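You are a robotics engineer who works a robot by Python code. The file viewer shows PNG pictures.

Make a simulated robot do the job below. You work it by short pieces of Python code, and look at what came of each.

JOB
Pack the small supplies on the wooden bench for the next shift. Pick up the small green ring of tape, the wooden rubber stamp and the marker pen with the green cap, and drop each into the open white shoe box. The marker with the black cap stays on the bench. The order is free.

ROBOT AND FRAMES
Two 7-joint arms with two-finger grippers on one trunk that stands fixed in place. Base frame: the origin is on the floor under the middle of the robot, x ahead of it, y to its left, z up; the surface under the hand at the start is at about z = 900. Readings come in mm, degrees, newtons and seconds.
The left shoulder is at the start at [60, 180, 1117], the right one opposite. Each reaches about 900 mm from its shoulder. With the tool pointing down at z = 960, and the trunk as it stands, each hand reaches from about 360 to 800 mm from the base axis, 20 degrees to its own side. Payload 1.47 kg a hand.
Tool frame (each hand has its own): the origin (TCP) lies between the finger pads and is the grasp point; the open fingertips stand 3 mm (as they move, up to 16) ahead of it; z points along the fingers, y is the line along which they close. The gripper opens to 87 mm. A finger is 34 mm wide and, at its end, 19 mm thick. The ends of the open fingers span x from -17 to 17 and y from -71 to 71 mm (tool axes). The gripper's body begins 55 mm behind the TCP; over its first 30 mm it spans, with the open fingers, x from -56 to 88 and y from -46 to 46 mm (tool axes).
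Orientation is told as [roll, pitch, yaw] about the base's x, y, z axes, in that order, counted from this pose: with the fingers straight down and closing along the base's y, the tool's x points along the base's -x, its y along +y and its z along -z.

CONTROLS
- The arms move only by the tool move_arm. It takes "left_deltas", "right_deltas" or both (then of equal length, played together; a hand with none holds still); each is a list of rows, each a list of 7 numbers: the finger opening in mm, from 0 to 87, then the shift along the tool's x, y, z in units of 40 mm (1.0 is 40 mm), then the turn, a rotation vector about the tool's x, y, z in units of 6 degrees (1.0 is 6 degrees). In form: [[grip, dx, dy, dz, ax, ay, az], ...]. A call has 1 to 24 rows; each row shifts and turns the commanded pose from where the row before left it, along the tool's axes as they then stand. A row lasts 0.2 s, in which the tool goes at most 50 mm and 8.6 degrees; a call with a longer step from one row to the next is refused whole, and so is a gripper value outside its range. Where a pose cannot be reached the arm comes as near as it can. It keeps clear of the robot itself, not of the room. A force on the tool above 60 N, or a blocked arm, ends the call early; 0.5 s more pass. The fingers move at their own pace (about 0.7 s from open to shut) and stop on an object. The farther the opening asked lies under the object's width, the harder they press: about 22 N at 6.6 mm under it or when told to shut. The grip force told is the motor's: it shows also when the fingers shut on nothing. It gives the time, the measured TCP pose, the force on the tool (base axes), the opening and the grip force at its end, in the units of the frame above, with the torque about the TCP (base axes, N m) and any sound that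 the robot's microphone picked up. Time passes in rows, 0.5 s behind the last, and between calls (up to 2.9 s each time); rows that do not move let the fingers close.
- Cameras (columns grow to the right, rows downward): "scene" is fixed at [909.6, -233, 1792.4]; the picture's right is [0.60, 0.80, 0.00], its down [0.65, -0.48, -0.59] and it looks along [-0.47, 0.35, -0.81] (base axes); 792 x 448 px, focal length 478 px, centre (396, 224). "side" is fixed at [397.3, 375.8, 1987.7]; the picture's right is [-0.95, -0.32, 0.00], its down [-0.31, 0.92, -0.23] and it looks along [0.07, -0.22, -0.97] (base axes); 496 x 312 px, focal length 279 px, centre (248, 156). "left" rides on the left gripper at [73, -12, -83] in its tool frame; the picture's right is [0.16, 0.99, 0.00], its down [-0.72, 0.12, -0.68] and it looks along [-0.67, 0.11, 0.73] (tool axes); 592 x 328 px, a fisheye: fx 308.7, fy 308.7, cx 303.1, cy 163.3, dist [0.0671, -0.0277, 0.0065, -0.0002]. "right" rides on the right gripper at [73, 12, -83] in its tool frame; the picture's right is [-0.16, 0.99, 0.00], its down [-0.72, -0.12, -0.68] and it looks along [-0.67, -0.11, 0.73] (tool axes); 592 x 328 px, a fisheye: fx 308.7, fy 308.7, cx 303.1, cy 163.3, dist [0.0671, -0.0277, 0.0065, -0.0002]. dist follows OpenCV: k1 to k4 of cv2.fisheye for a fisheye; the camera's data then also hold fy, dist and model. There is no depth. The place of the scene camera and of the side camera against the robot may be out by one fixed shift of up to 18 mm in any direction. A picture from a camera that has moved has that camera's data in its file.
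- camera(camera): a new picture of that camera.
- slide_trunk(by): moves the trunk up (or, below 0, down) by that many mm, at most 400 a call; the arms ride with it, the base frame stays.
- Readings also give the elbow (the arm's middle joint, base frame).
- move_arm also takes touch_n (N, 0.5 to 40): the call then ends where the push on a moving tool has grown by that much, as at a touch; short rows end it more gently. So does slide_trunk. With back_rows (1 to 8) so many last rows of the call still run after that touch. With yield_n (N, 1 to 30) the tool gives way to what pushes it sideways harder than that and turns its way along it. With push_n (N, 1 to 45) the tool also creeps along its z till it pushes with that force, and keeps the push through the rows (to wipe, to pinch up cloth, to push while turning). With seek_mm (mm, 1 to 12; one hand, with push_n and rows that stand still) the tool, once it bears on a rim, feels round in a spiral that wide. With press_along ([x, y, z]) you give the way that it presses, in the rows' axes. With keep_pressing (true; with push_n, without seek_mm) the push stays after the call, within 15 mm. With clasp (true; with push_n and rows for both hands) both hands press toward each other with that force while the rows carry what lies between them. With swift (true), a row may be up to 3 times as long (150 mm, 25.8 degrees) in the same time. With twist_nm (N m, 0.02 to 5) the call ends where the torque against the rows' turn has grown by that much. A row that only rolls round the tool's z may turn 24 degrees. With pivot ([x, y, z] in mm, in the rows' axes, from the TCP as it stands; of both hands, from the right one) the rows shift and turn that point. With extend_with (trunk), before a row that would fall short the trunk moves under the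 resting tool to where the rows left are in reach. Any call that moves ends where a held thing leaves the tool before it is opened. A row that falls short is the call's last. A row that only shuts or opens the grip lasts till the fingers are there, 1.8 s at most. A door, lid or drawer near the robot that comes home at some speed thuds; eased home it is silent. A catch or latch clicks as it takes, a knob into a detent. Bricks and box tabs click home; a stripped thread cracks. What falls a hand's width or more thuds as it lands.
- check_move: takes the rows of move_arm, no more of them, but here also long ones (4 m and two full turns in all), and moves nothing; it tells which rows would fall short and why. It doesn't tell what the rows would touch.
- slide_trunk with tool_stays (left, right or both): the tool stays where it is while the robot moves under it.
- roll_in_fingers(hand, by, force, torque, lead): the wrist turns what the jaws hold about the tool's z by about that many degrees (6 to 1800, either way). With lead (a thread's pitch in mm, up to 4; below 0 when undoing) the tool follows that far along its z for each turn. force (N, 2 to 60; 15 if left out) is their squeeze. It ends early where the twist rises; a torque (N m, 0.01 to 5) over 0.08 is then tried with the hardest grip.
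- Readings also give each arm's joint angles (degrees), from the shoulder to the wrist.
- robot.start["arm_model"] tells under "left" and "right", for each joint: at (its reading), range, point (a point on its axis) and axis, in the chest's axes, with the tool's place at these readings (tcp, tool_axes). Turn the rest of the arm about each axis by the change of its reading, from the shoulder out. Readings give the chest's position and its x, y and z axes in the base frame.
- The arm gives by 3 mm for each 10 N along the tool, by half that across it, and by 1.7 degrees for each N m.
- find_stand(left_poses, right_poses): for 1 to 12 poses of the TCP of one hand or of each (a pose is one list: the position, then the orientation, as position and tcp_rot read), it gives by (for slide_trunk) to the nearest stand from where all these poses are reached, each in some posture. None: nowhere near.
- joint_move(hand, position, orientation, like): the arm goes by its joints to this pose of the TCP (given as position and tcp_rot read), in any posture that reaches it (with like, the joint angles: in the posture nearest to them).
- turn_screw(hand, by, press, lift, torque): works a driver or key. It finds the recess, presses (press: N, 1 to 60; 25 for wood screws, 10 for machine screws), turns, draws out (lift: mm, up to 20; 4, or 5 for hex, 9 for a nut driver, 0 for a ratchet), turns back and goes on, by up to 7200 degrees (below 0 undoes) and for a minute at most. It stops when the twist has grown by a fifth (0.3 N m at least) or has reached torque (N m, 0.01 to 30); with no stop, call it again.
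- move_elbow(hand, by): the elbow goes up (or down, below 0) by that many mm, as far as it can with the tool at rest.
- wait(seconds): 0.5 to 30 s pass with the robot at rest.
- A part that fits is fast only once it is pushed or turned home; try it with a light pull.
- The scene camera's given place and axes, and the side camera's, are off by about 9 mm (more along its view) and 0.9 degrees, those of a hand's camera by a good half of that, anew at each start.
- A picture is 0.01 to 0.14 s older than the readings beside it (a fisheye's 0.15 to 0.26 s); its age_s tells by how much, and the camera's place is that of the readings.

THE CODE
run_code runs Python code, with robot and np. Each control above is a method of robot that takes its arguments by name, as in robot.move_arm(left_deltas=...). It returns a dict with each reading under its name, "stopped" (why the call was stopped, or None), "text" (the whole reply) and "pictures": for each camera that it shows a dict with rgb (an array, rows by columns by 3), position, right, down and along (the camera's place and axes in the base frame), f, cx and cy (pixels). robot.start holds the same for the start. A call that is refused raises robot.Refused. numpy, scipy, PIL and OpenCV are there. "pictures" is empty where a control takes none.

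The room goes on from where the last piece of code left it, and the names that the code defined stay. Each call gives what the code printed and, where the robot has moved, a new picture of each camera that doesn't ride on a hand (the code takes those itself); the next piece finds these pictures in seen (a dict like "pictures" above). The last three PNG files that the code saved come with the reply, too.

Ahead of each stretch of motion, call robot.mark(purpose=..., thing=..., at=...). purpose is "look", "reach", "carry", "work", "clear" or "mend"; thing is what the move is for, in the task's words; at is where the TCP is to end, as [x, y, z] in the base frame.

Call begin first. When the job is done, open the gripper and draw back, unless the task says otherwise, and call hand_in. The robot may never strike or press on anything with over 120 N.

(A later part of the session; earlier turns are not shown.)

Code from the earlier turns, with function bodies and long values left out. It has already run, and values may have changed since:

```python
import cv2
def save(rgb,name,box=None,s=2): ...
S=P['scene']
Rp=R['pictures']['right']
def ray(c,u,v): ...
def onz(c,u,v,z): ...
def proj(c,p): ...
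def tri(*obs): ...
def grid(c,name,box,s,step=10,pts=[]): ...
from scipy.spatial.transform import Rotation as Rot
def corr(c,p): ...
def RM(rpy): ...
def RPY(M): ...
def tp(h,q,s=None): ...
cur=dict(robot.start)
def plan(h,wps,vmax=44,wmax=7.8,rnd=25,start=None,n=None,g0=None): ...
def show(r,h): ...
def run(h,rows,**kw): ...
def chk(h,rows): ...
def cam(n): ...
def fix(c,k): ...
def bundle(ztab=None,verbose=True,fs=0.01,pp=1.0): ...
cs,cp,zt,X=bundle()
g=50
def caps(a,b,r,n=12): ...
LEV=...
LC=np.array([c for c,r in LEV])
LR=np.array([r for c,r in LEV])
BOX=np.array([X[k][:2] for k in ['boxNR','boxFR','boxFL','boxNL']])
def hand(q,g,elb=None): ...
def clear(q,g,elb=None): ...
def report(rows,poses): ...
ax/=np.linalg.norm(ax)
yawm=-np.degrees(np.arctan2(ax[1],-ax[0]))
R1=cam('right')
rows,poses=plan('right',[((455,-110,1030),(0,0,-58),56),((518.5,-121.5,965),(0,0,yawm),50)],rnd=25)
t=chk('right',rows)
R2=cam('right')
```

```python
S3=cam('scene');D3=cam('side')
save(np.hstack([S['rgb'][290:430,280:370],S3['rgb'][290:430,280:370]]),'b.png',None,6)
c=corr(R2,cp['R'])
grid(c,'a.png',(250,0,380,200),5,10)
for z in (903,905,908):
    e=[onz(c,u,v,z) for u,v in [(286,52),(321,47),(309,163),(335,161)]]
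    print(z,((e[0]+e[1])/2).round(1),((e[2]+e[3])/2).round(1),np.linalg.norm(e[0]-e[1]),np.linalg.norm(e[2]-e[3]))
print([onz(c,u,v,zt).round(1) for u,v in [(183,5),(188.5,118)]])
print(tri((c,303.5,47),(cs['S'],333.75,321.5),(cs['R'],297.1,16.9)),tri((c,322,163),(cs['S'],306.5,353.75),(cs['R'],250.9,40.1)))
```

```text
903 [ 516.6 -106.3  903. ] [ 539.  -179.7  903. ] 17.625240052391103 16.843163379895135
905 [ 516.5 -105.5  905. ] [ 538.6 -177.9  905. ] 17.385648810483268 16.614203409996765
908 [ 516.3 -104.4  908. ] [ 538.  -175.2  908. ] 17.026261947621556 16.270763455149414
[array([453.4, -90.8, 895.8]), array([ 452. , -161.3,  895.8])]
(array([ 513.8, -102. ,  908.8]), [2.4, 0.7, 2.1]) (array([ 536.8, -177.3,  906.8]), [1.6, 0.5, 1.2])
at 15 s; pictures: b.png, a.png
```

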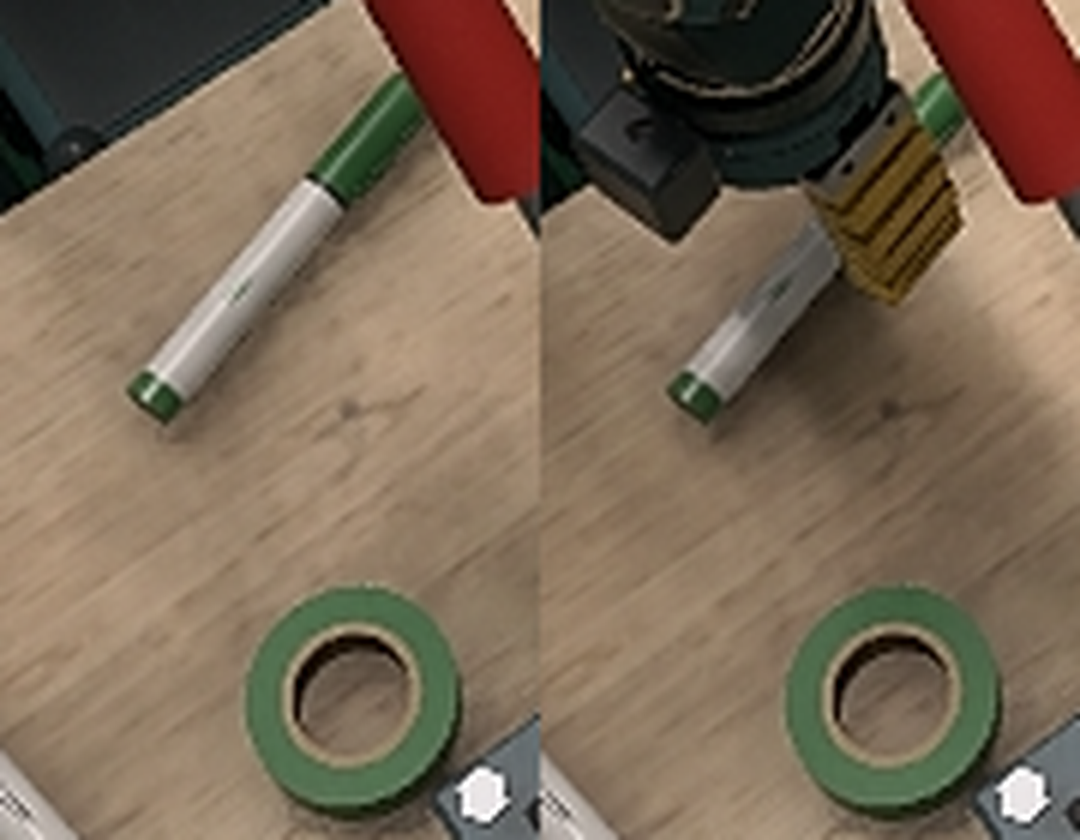

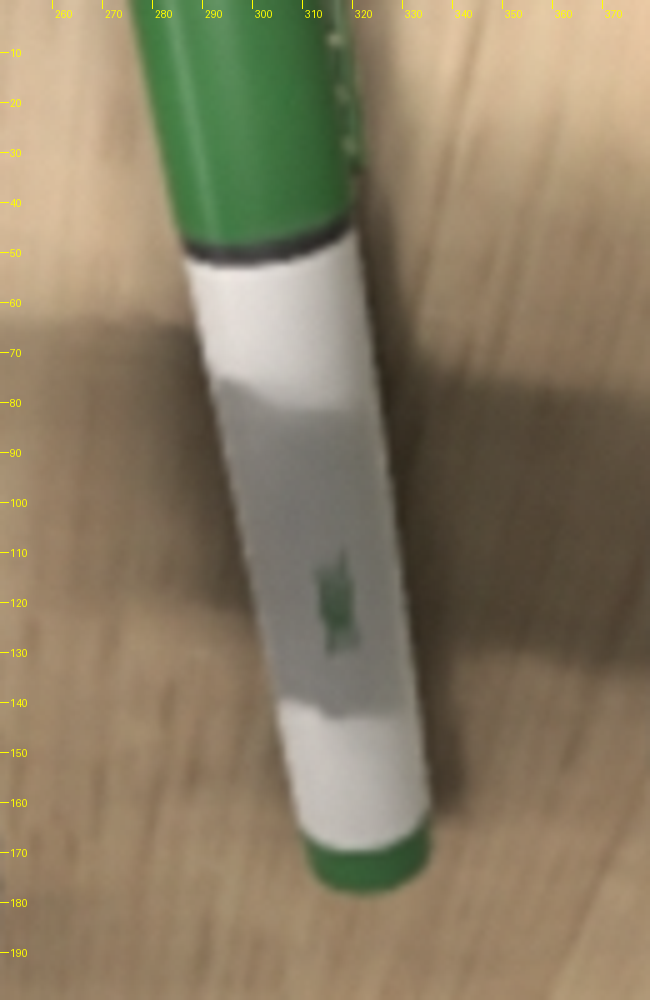

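```python
rows,poses=plan('right',[((520.5,-122.5,915.5),(0,0,-73),50)],vmax=24)
robot.mark(purpose='reach',thing='marker pen with the green cap',at=[520.5,-122.5,915.5])
r=run('right',rows)
R3=cam('right');c=corr(R3,cp['R']);grid(c,'a.png',(0,0,592,328),2,20,[tp('right',(x,0,10),cur) for x in (-55,-17,0,17)])
```

```text
t 16.7 stopped None {'position': [519.7, -121.5, 915.9], 'tcp_rot': [0.0, -0.2, -72.7], 'contact_force': [0.7, -1.2, 3.7], 'torque': [-0.04, 0.16, 0.02], 'finger_gap': 52.5, 'grip_force': 5.3, 'joint angles': [-16.2, 42.2, -12.5, 109.9, -22.0, 32.7, 98.5], 'elbow': [322.2, -201.6, 1370.8]} [29.1, -0.2, 1118.4]
  > right joints allow a turn about the tool's z of: [140.0, -310.0]
at 17 s; pictures: scene, side, a.png
```

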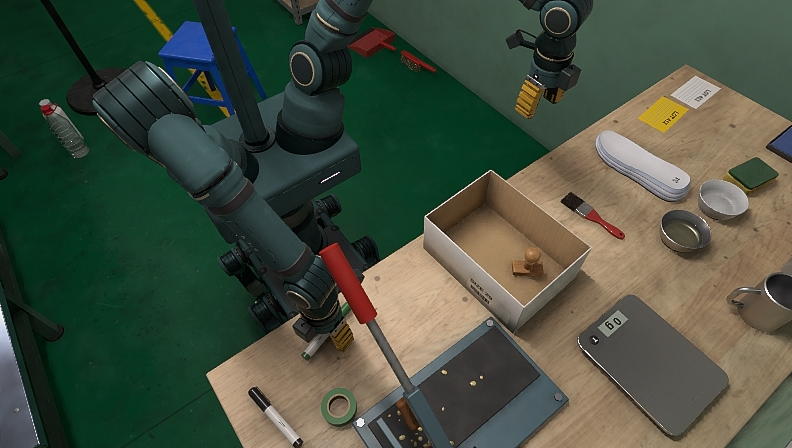

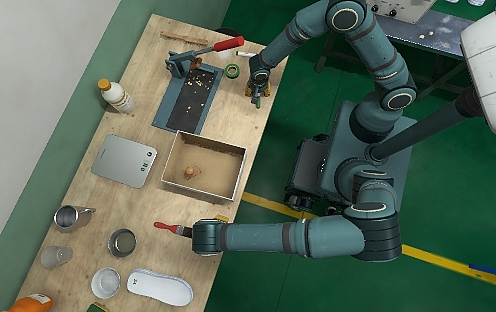

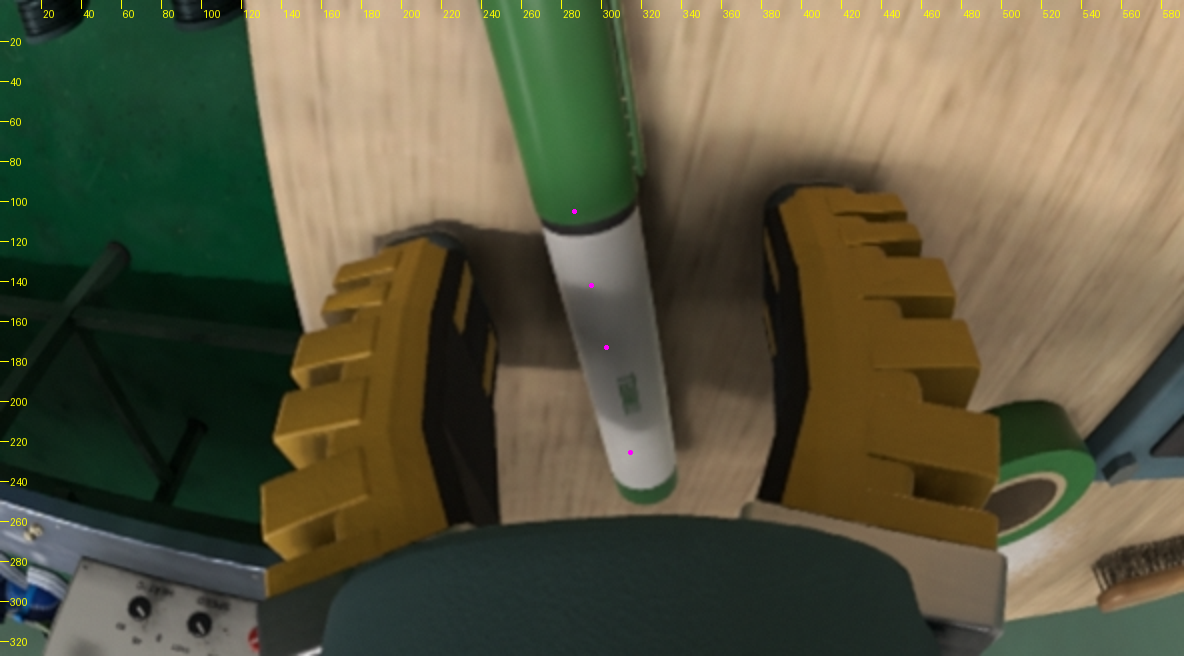

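```python
robot.mark(purpose='reach',thing='marker pen with the green cap',at=[521,-121,918.5])
r=run('right',[[44,0,1.5/40,-3.7/40,0,0,0],[8,0,0,0,0,0,0]])
R4=cam('right');c=corr(R4,cp['R']);grid(c,'a.png',(0,0,592,328),2,20)
g=8
def lean(yaw,tilt,az):
    # tool tip leans toward azimuth az by tilt deg
    a=np.radians(az);axis=np.array([np.sin(a),-np.cos(a),0])
    return tuple(RPY(Rot.from_rotvec(axis*np.radians(tilt)).as_matrix()@RM((0,0,yaw))))
rows,poses=plan('right',[((515,-112,960),(0,0,-73),g),((490,40,1065),lean(-73,8,30),g),((540,234,1068),lean(-70,12,25),g),((543,234,1000),lean(-70,5,25),g),((543,232,928),lean(-70,0,25),g)],rnd=22)
report(rows,poses);t=chk('right',rows)
```

```text
t 18.0 stopped stopped in row 2 (right hand): the held thing left the tool; the commanded pose is now the measured one {'position': [521.1, -121.4, 917.2], 'tcp_rot': [-0.1, -0.2, -72.7], 'contact_force': [-0.2, -0.2, 0.8], 'torque': [-0.02, 0.0, -0.02], 'finger_gap': 13.8, 'grip_force': 14.4, 'joint angles': [-16.2, 42.1, -12.4, 109.5, -21.8, 33.4, 98.3], 'elbow': [322.2, -201.6, 1370.8]} [29.4, -0.2, 1118.3]
  > right joints allow a turn about the tool's z of: [140.0, -300.0]
  > stopped in row 2 (right hand): the held thing left the tool; the commanded pose is now the measured one
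[ 519 -117  934    0    0  -73] 8 lever 63 wrist; box 168 cam
[ 514 -101  963    1    0  -73] 8 lever 43 wrist; box 157 cam
[508 -68 990   2   1 -73] 8 lever 34 wrist; box 136 cam
[ 502  -33 1014    4    1  -73] 8 lever 43 wrist; box 121 cam
[ 496    2 1038    6    1  -73] 8 lever 64 wrist; box 118 cam
[ 493   39 1059    8    2  -73] 8 lever 93 wrist; box 97 fing
[ 500   80 1065    9    2  -72] 8 lever 123 wrist; box 66 fing
[ 511  122 1066   10    1  -72] 8 lever 150 fore; box 42 fing
[ 522  163 1067   10    1  -71] 8 lever 171 fore; box 36 fing
[ 532  205 1067   11    1  -70] 8 lever 190 fore; box 48 fing
[ 541  233 1041    9    1  -70] 8 lever 196 fore; box 38 fing
[543 234 999   5   0 -70] 8 lever 189 fore; box 24 fing
[543 233 962   2   0 -70] 8 lever 185 fore; box 17 fing
[543 232 939   1   0 -70] 8 lever 183 fore; box 14 cam
[543 232 928   0   0 -70] 8 lever 183 fore; box 10 cam
15 rows: every row is in reach
at 18 s; pictures: scene, side, a.png
```

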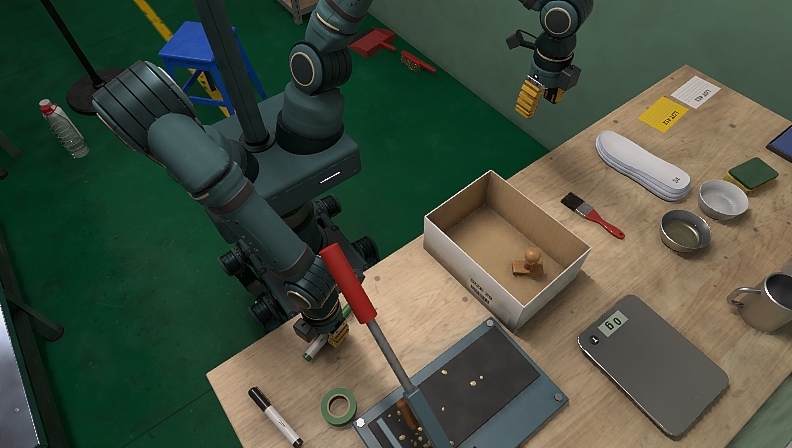

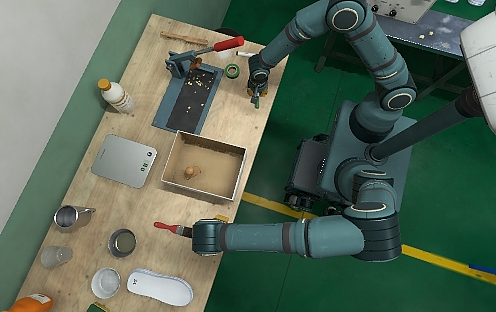

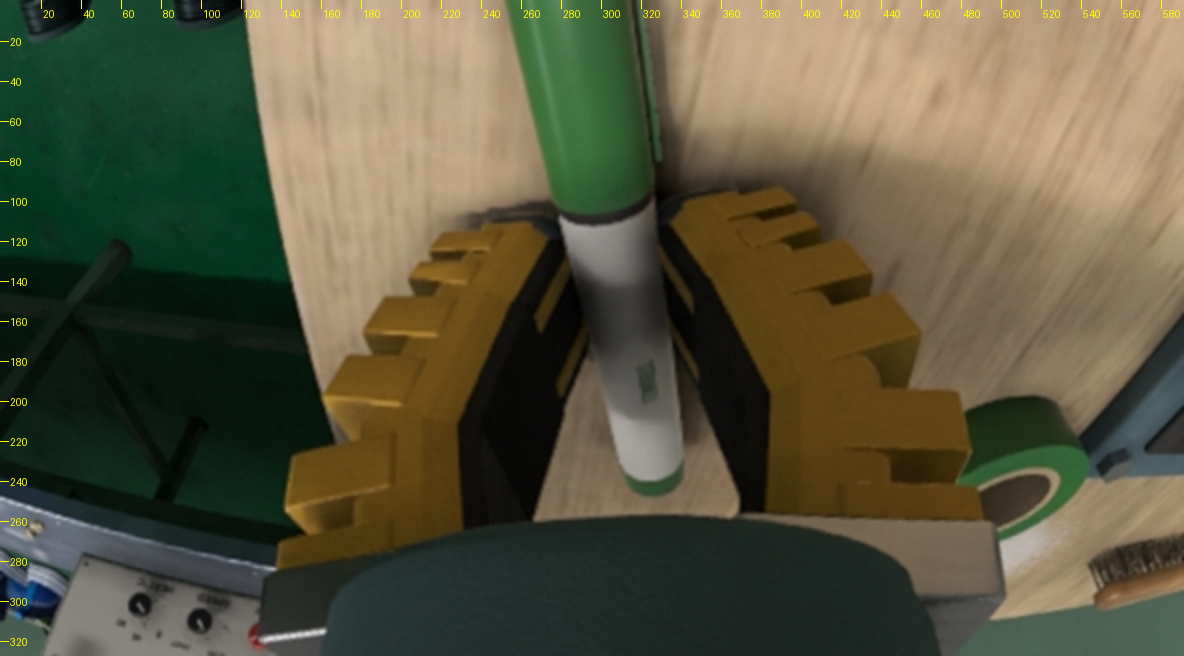

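```python
g=8;ym=-60
rows,poses=plan('right',[((513,-112,960),(0,0,-73),g),((488,40,1070),lean(-70,8,30),g),((545,232,1078),lean(ym,13,25),g),((550,232,1000),lean(ym,5,25),g),((550,230,928),lean(ym,0,25),g)],rnd=20)
report(rows,poses);print(clear(poses[-1],36));t=chk('right',rows)
if 'every row' in t:
    robot.mark(purpose='carry',thing='marker pen with the green cap',at=[550,230,928])
    r=run('right',rows)
    R5=cam('right');grid(corr(R5,cp['R']),'a.png',(0,0,592,328),2,20)
    grid(fix(cam('scene'),'S'),'b.png',(400,120,660,350),4,20)
```

```text
[ 518 -117  933    0    0  -73] 8 lever 64 wrist; box 168 cam
[ 512 -104  962    0    0  -73] 8 lever 45 wrist; box 159 cam
[507 -73 988   2   0 -72] 8 lever 35 wrist; box 139 cam
[ 501  -40 1012    4    1  -72] 8 lever 41 wrist; box 125 cam
[ 496   -8 1035    5    1  -71] 8 lever 58 wrist; box 121 cam
[ 491   26 1058    7    1  -70] 8 lever 84 wrist; box 107 fing
[ 496   64 1070    8    1  -69] 8 lever 113 wrist; box 80 fing
[ 507  103 1073   10    1  -67] 8 lever 141 fore; box 57 fing
[ 518  142 1074   11    0  -65] 8 lever 162 fore; box 44 fing
[ 530  182 1076   12    0  -63] 8 lever 181 fore; box 47 fing
[ 542  220 1073   12   -1  -61] 8 lever 196 fore; box 58 fing
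[ 548  232 1036    9   -1  -60] 8 lever 192 fore; box 42 fing
[550 232 995   5   0 -60] 8 lever 184 fore; box 31 fing
[550 231 961   2   0 -60] 8 lever 181 fore; box 21 fbox
[550 230 938   1   0 -60] 8 lever 180 fore; box 17 fbox
[550 230 928   0   0 -60] 8 lever 180 fore; box 16 cam
lever 180 fore; box 16 cam
16 rows: every row is in reach
t 21.7 stopped None {'position': [552.5, 229.2, 928.8], 'tcp_rot': [0.0, 0.0, -60.1], 'contact_force': [0.4, -0.3, 0.4], 'torque': [0.03, -0.03, 0.02], 'finger_gap': 12.9, 'grip_force': 14.1, 'joint angles': [-39.4, 72.7, -2.7, 61.9, -15.3, 58.9, 107.9], 'elbow': [335.5, 5.1, 1262.5]} [29.5, -0.2, 1118.6]
  > right joints allow a turn about the tool's z of: [90.0, -300.0]
at 22 s; pictures: scene, side, a.png, b.png
```

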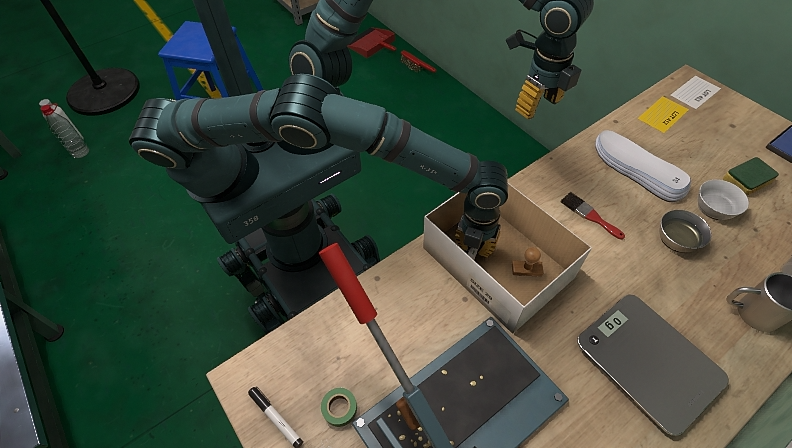

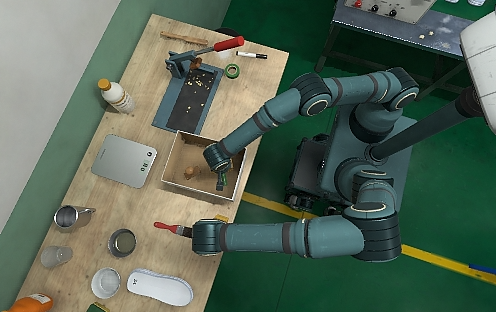

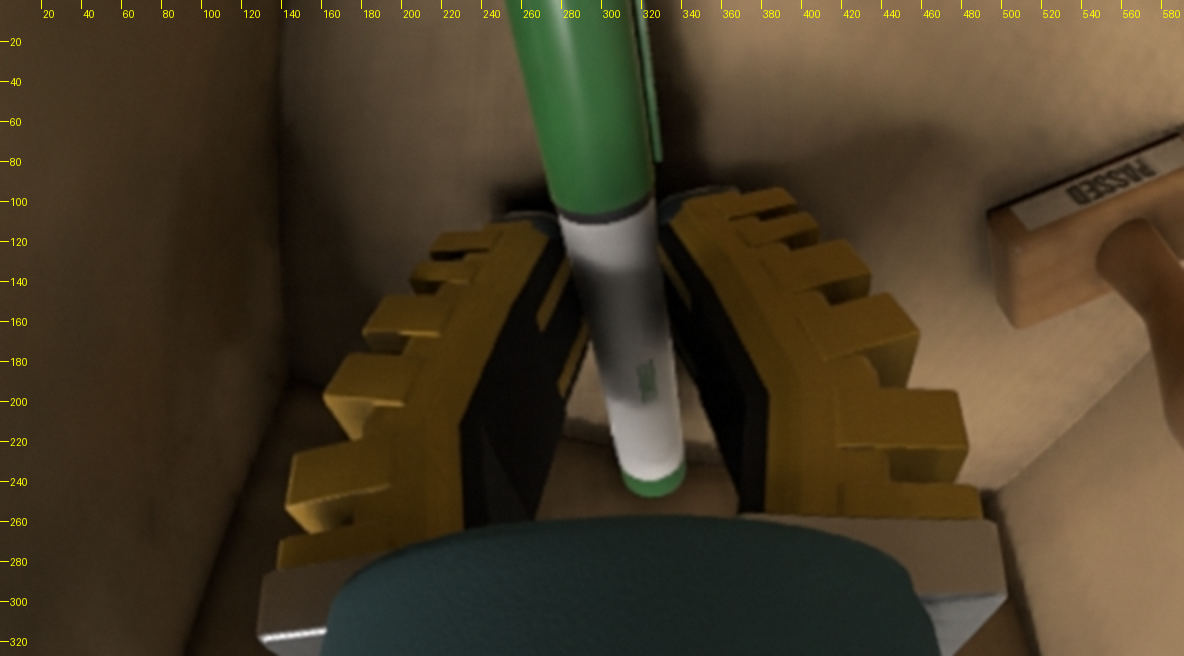

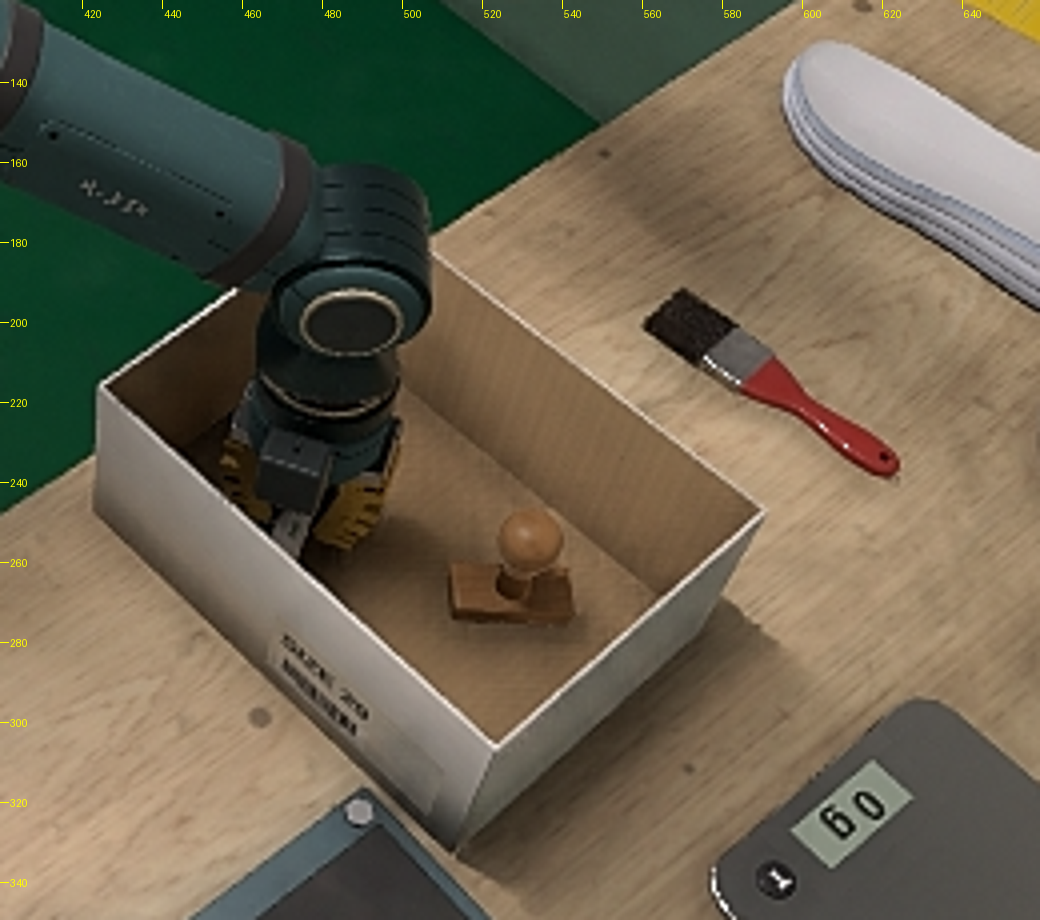

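```python
for yaw in (30,40):
  for tl in (0,8,12,15): print(yaw,tl,clear(np.r_[654,-181,916,lean(yaw,tl,yaw)],78),'|',clear(np.r_[np.array([654,-181,916])-RM(lean(yaw,tl,yaw))[:,2]*55,lean(yaw,tl,yaw)],78))
OT=lean(40,14,40);GT=np.array([654,-181,916.]);PT=GT-RM(OT)[:,2]*55
rows,poses=plan('right',[((551,231,1000),lean(-58,4,25),38),((540,225,1068),lean(-48,12,25),45),((490,70,1068),lean(-15,12,25),65),((505,-170,1000),lean(28,14,35),83),((590,-215,985),lean(38,14,40),83),(PT,OT,83)],rnd=20,g0=38,vmax=46,wmax=8.2)
report(rows,poses);t=chk('right',rows)
robot.mark(purpose='clear',thing='marker pen with the green cap',at=list(map(float,cur['right_position'])))
r=run('right',[[38,0,0,0,0,0,0]])
R6=cam('right');grid(corr(R6,cp['R']),'a.png',(0,0,592,328),2,20)
```

```text
30 0 lever 32 fbox; box 274 fing | lever 11 wrist; box 274 fing
30 8 lever 43 fbox; box 275 fing | lever 34 wrist; box 278 fing
30 12 lever 49 fbox; box 275 fing | lever 46 wrist; box 280 fing
30 15 lever 54 fbox; box 275 fing | lever 56 wrist; box 282 fing
40 0 lever 31 fbox; box 278 fing | lever 11 wrist; box 278 fing
40 8 lever 42 fbox; box 279 fing | lever 38 wrist; box 283 fing
40 12 lever 48 fbox; box 279 fing | lever 52 wrist; box 286 fing
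40 15 lever 53 fbox; box 279 fing | lever 59 fbox; box 288 fing
[552 230 947   1   0 -60] 38 lever 179 fore; box 16 fbox
[551 230 983   3   0 -58] 38 lever 182 fore; box 25 fing
[ 546  228 1029    7   -2  -54] 41 lever 189 fore; box 26 fing
[ 538  216 1063   11   -4  -47] 46 lever 194 fore; box 40 fing
[ 526  181 1068   10   -5  -39] 51 lever 181 fore; box 38 fing
[ 514  143 1068   10   -6  -31] 56 lever 165 fore; box 51 fing
[ 501  105 1068    9   -8  -23] 60 lever 147 wrist; box 52 fing
[ 492   65 1065    8   -9  -15] 65 lever 119 wrist; box 60 fing
[ 493   21 1054    7  -10   -7] 69 lever 87 wrist; box 82 fing
[ 496  -22 1042    5  -11    1] 72 lever 61 wrist; box 115 fing
[ 498  -66 1029    4  -12    9] 75 lever 49 wrist; box 154 fing
[ 501 -110 1017    3  -13   17] 78 lever 55 wrist; box 194 fing
[ 506 -153 1005    2  -14   25] 82 lever 75 wrist; box 237 fing
[ 535 -185  995    1  -14   31] 83 lever 83 wrist; box 272 fing
[ 575 -205  987    1  -14   36] 83 lever 86 wrist; box 296 fing
[ 612 -204  979    0  -14   39] 83 lever 77 wrist; box 297 fing
[ 634 -194  972    0  -14   40] 83 lever 65 wrist; box 289 fing
[ 644 -190  969    0  -14   40] 83 lever 57 fbox; box 285 fing
18 rows: every row is in reach
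t 22.4 stopped None {'position': [552.5, 229.2, 928.8], 'tcp_rot': [0.0, 0.0, -60.1], 'contact_force': [0.1, -0.5, -0.8], 'mean force': [0.19, 0.27, -0.14], 'torque': [0.03, -0.03, 0.0], 'finger_gap': 40.1, 'grip_force': 4.4, 'joint angles': [-39.4, 72.7, -2.7, 61.9, -15.3, 58.9, 107.9], 'elbow': [335.5, 5.1, 1262.5]} [29.5, -0.2, 1118.6]
  > right joints allow a turn about the tool's z of: [90.0, -300.0]
at 23 s; pictures: scene, side, a.png
```

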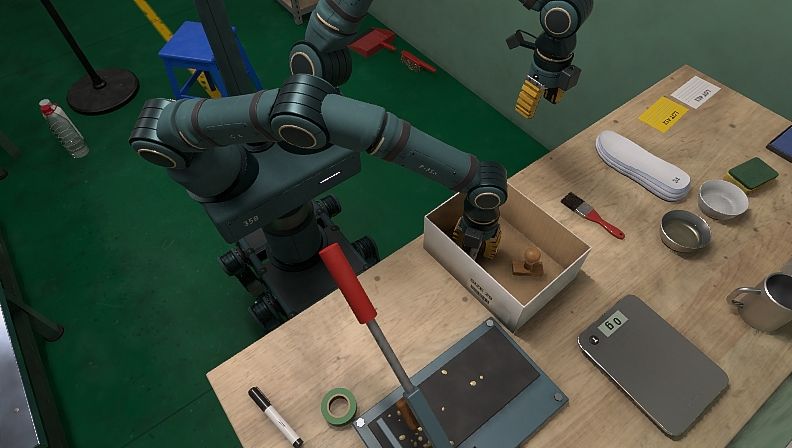

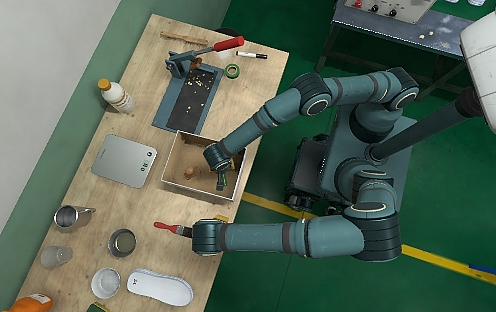

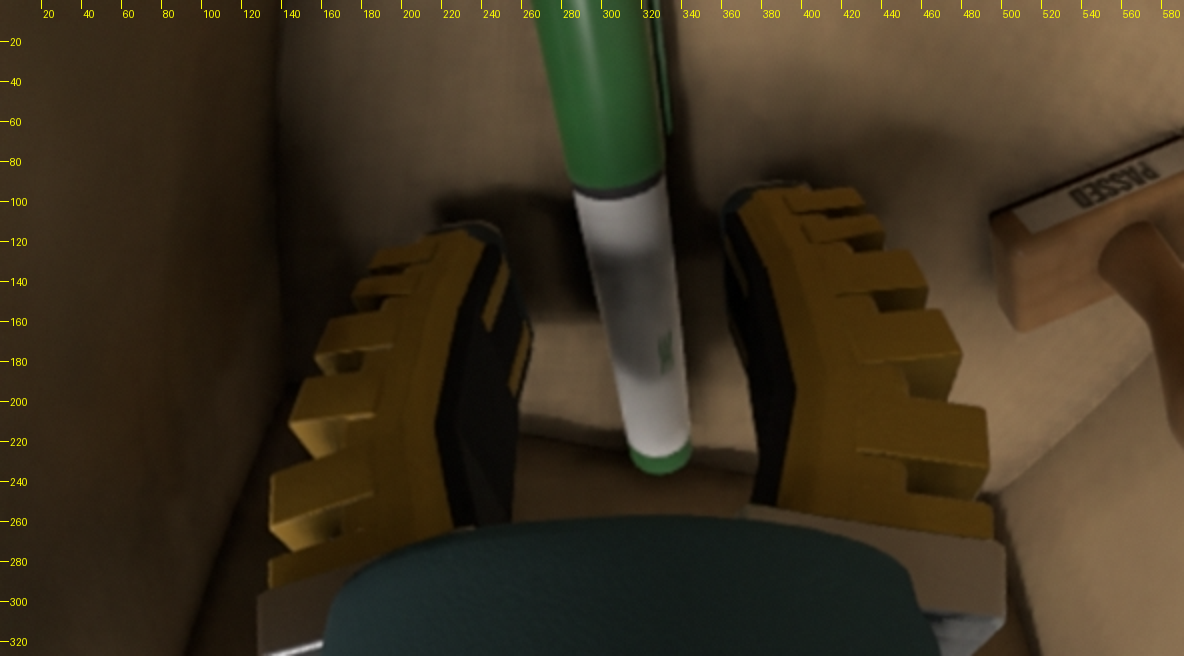

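```python
OT=lean(38,10,38);GT=np.array([654,-181,916.]);PT=GT-RM(OT)[:,2]*55
rows,poses=plan('right',[((551,231,1000),lean(-58,4,25),38),((540,225,1068),lean(-48,12,25),45),((490,70,1068),lean(-15,12,25),65),((505,-165,1000),lean(28,12,35),83),((590,-203,985),lean(37,10,38),83),(PT,OT,83)],rnd=20,g0=38,vmax=46,wmax=8.2)
report(rows[8:],poses[8:]);t=chk('right',rows)
if 'every row' in t:
    robot.mark(purpose='reach',thing='small green ring of tape',at=[654,-181,916])
    r=run('right',rows)
    R7=cam('right');c=corr(R7,cp['R'])
    grid(c,'a.png',(0,0,592,328),2,20,[X['tape'],X['platec'],X['bolt1'],X['bt']]+[X['tape']+30.7*np.array([np.cos(a),np.sin(a),0]) for a in np.arange(12)*np.pi/6])
```

```text
[ 493   25 1055    7  -10   -7] 68 lever 89 wrist; box 79 fing
[ 496  -18 1043    5  -10    1] 72 lever 61 wrist; box 111 fing
[ 498  -61 1030    4  -11    9] 75 lever 46 wrist; box 149 fing
[ 501 -104 1018    3  -11   17] 78 lever 48 wrist; box 189 fing
[ 506 -147 1005    2  -12   25] 82 lever 66 wrist; box 231 fing
[ 535 -178  995    1  -11   31] 83 lever 69 wrist; box 264 fing
[ 576 -195  987    0  -10   35] 83 lever 67 wrist; box 285 fing
[ 613 -196  979    0  -10   37] 83 lever 58 wrist; box 288 fing
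[ 636 -190  973    0  -10   38] 83 lever 48 wrist; box 284 fing
[ 646 -187  970    0  -10   38] 83 lever 44 wrist; box 281 fing
18 rows: every row is in reach
t 26.6 stopped None {'position': [646.6, -186.0, 969.4], 'tcp_rot': [0.0, -10.0, 38.0], 'contact_force': [-0.3, 0.6, 0.0], 'torque': [-0.07, -0.03, 0.0], 'finger_gap': 83.8, 'grip_force': 0.4, 'joint angles': [10.4, 44.6, 14.1, 86.3, -33.2, 46.3, -17.9], 'elbow': [339.5, -297.1, 1322.4]} [29.5, -0.2, 1118.2]
  > right joints allow a turn about the tool's z of: [250.0, -170.0]
at 27 s; pictures: scene, side, a.png
```

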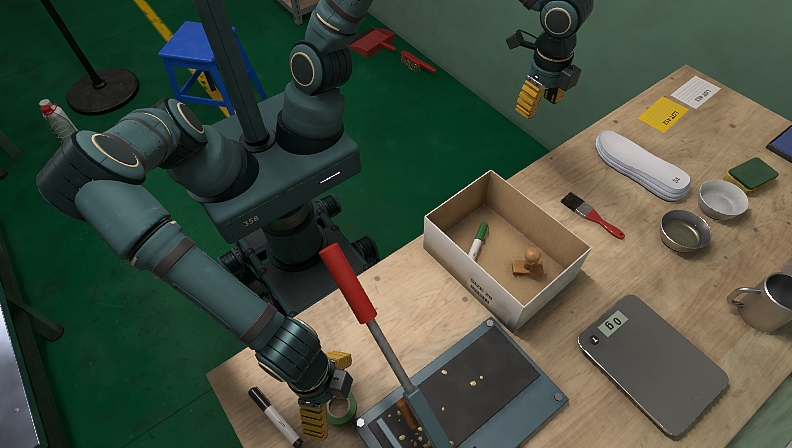

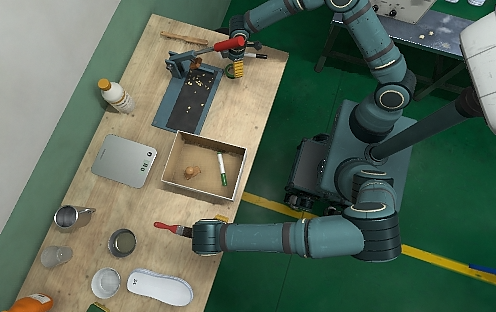

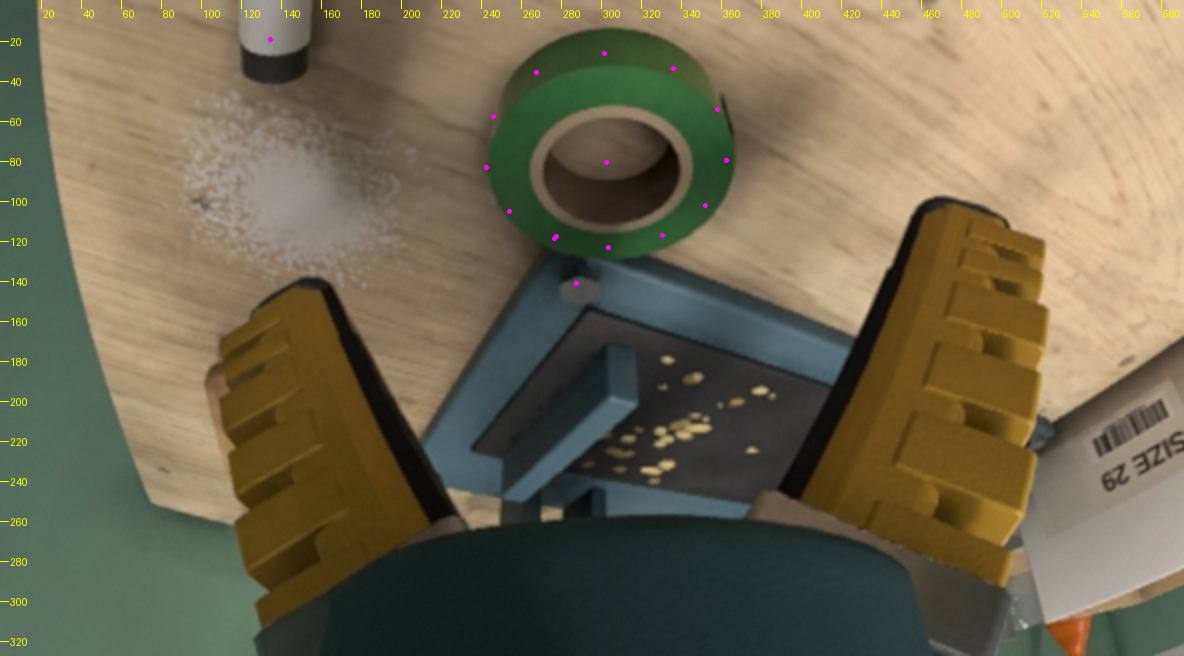

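```python
pts=[(243.7,85),(252,55),(275,37.5),(305,32.5),(335,36.5),(357,52),(367,78),(357,107),(335,122),(305,128),(275,123),(253,108)]
def circ(Pp):
    A=np.c_[2*Pp[:,:2],np.ones(len(Pp))];s=np.linalg.lstsq(A,(Pp[:,:2]**2).sum(1),rcond=None)[0];return s[:2].round(1),np.sqrt(s[2]+s[:2]@s[:2]).round(1)
for z in (912,915,918):
    print(z,circ(np.array([onz(c,u,v,z) for u,v in pts])),circ(np.array([onz(c,u,v,z) for u,v in [(264.5,85),(305,52.5),(346,83),(305,115.5)]])))
for z in (894,897,900,903):
    print('bottom',z,np.linalg.norm(onz(c,305,13.7,z)[:2]-[653,-179.5]).round(1))
grid(c,'a.png',(220,0,400,170),5,10,[onz(c,u,v,915) for u,v in pts])
save(np.hstack([S['rgb'][350:448,280:380],cam('scene')['rgb'][350:448,280:380]]),'b.png',None,6)
print(tri((c,305.3,86),(cs['S'],338.25,405.25),(cs['R'],265.7,105.3),(cs['D'],231.6,69.8)))
print(tri((c,289,144),(cs['S'],360,422),(cs['R'],279.7,125.7),(corr(R2,cp['R']),530,179.5)))
```

```text
912 (array([ 655.8, -177.8]), np.float64(32.1)) (array([ 656.2, -177.6]), np.float64(21.0))
915 (array([ 653.8, -179. ]), np.float64(31.3)) (array([ 654.1, -178.9]), np.float64(20.5))
918 (array([ 651.8, -180.3]), np.float64(30.5)) (array([ 652.1, -180.2]), np.float64(20.0))
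bottom 894 28.8
bottom 897 30.3
bottom 900 31.7
bottom 903 33.1
(array([ 652.9, -180.2,  914.2]), [1.6, 1.1, 1.5, 0.1])
(array([ 698.8, -165.9,  912.7]), [1.1, 0.7, 0.4, 0.6])
at 27 s; pictures: a.png, b.png
```

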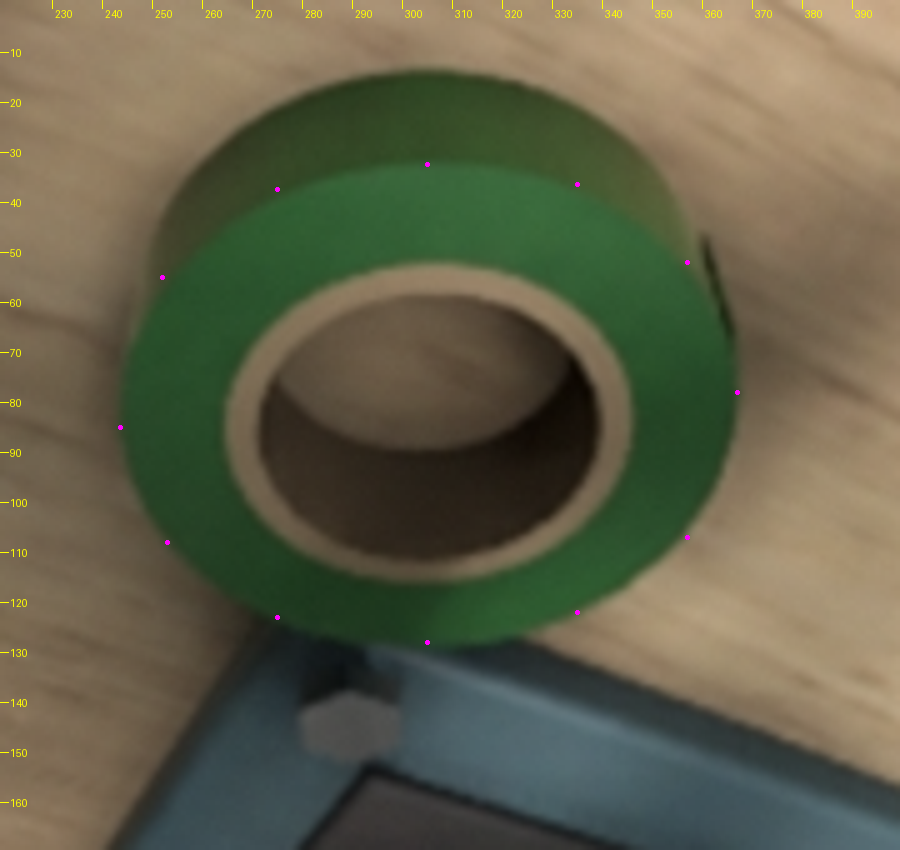

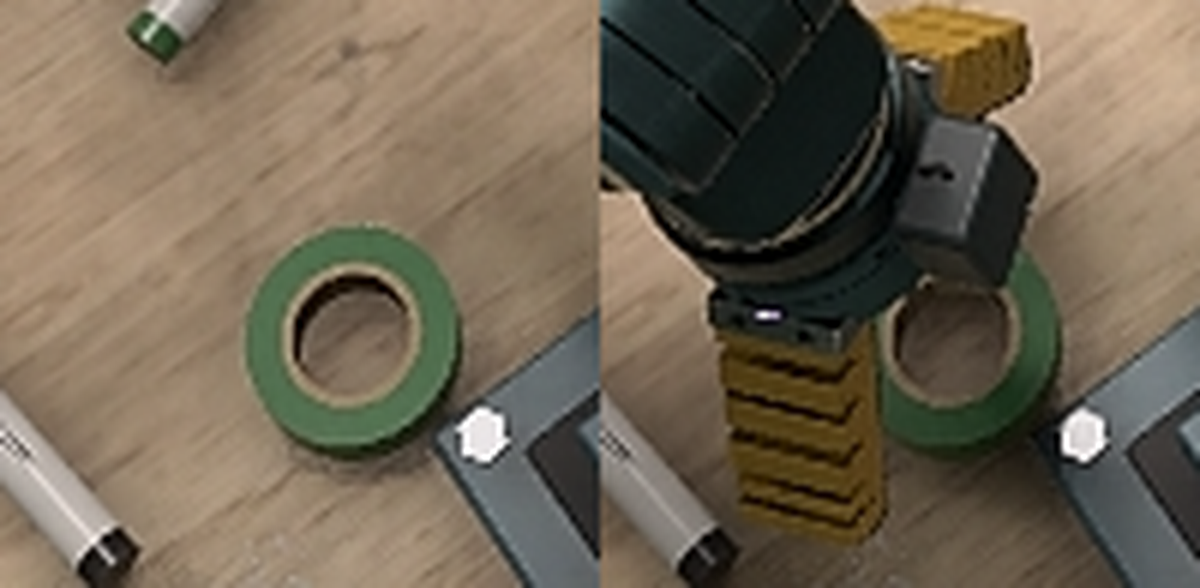

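```python
rows,poses=plan('right',[((652,-180.3,917.3),OT,83)],vmax=24)
robot.mark(purpose='reach',thing='small green ring of tape',at=[652,-180.3,917.3])
r=run('right',rows)
R8=cam('right');c=corr(R8,cp['R']);grid(c,'a.png',(0,0,592,328),2,20,[np.array([652.8,-179.7,916.5])+31*np.array([np.cos(a),np.sin(a),0]) for a in np.arange(12)*np.pi/6]+[tp('right',(0,0,0),cur)])
```

```text
t 28.1 stopped None {'position': [650.2, -180.7, 917.1], 'tcp_rot': [0.0, -10.0, 38.0], 'contact_force': [-0.3, -0.4, -0.5], 'torque': [0.0, 0.01, 0.0], 'finger_gap': 83.8, 'grip_force': 0.3, 'joint angles': [11.1, 50.0, 13.3, 85.9, -36.5, 41.6, -15.6], 'elbow': [354.8, -298.2, 1292.6]} [29.6, -0.2, 1117.8]
  > right joints allow a turn about the tool's z of: [250.0, -170.0]
at 28 s; pictures: scene, side, a.png
```

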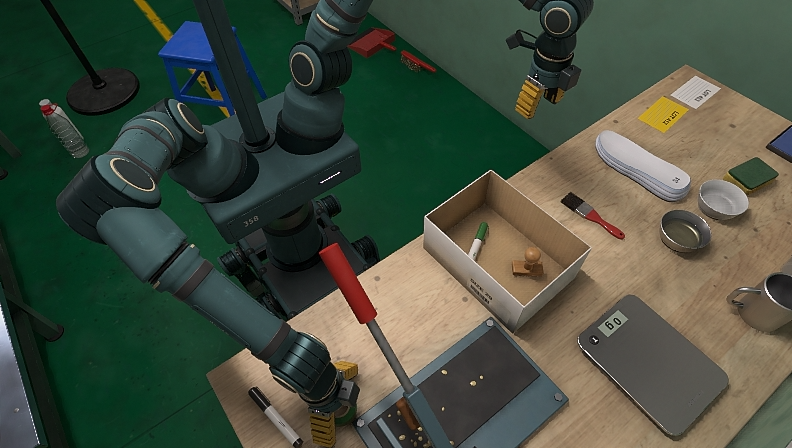

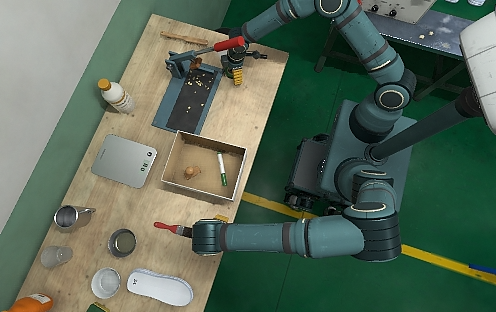

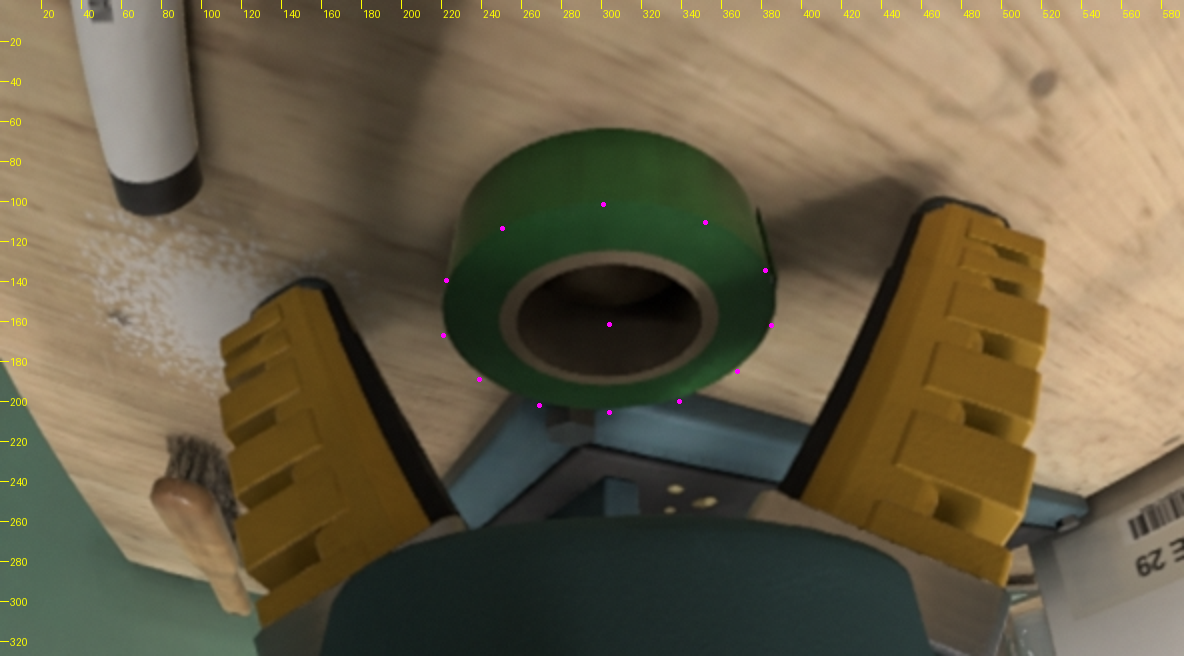

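```python
r=run('right',[[53,0,0,0,0,0,0]])
R9=cam('right');c=corr(R9,cp['R']);grid(c,'a.png',(0,0,592,328),2,20)
DP=np.array([608,232,930.]);OD=lean(33,14,33)
ring=[np.r_[DP[:2]+31*np.array([np.cos(a),np.sin(a)]),910] for a in np.arange(16)*np.pi/8]
grid(fix(cam('side'),'D'),'b.png',(150,120,260,210),8,10,ring)
grid(fix(cam('scene'),'S'),'c.png',(410,160,610,340),5,20,ring)
g=53
rows,poses=plan('right',[((636,-190,965),OT,g),((520,-165,995),lean(36,12,36),g),((500,50,1075),lean(33,14,33),g),((590,228,1080),lean(33,19,33),g),((603,234,1000),lean(33,16,33),g),(DP,OD,g)],rnd=20,vmax=44)
report(rows,poses);print(clear(poses[-1],72));t=chk('right',rows)
```

```text
t 29.1 stopped None {'position': [650.1, -180.6, 916.9], 'tcp_rot': [0.0, -10.0, 38.0], 'contact_force': [0.3, 0.8, -0.6], 'mean force': [-0.14, 0.18, 0.17], 'torque': [-0.03, 0.02, 0.0], 'finger_gap': 57.4, 'grip_force': 13.4, 'joint angles': [11.1, 50.0, 13.3, 85.9, -36.6, 41.6, -15.6], 'elbow': [354.8, -298.2, 1292.6]} [29.5, -0.2, 1117.8]
  > right joints allow a turn about the tool's z of: [250.0, -170.0]
[ 645 -184  933    0  -10   38] 53 lever 50 fbox; box 290 fing
[ 628 -187  962    0  -10   38] 53 lever 52 wrist; box 292 fing
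[ 588 -180  977    0  -11   37] 53 lever 55 wrist; box 283 fing
[ 548 -170  988    0  -12   36] 53 lever 62 wrist; box 272 fing
[ 519 -144 1002    0  -12   36] 53 lever 56 wrist; box 244 fing
[ 514 -104 1018    0  -13   35] 53 lever 39 wrist; box 204 fing
[ 511  -64 1033    0  -13   35] 53 lever 35 wrist; box 165 fing
[ 507  -24 1048    0  -13   34] 53 lever 48 wrist; box 129 fing
[ 503   17 1063    0  -14   33] 53 lever 73 wrist; box 97 fing
[ 506   58 1074    0  -14   33] 53 lever 100 wrist; box 73 fing
[ 524   97 1076    0  -15   33] 53 lever 123 wrist; box 56 fing
[ 543  136 1077    0  -16   33] 53 lever 142 fore; box 54 fing
[ 563  174 1078    0  -17   33] 53 lever 156 fore; box 56 fing
[ 582  212 1077    0  -18   33] 53 lever 169 fore; box 55 fing
[ 596  230 1044    0  -18   33] 53 lever 168 fore; box 35 fing
[ 602  233 1001    0  -16   33] 53 lever 163 fore; box 23 fing
[606 233 964   0 -15  33] 53 lever 161 fore; box 20 cam
[607 232 941   0 -14  33] 53 lever 160 fore; box 16 cam
[608 232 930   0 -14  33] 53 lever 160 fore; box 16 cam
lever 160 fore; box 15 fing
19 rows: every row is in reach
at 29 s; pictures: scene, side, a.png, b.png, c.png
```

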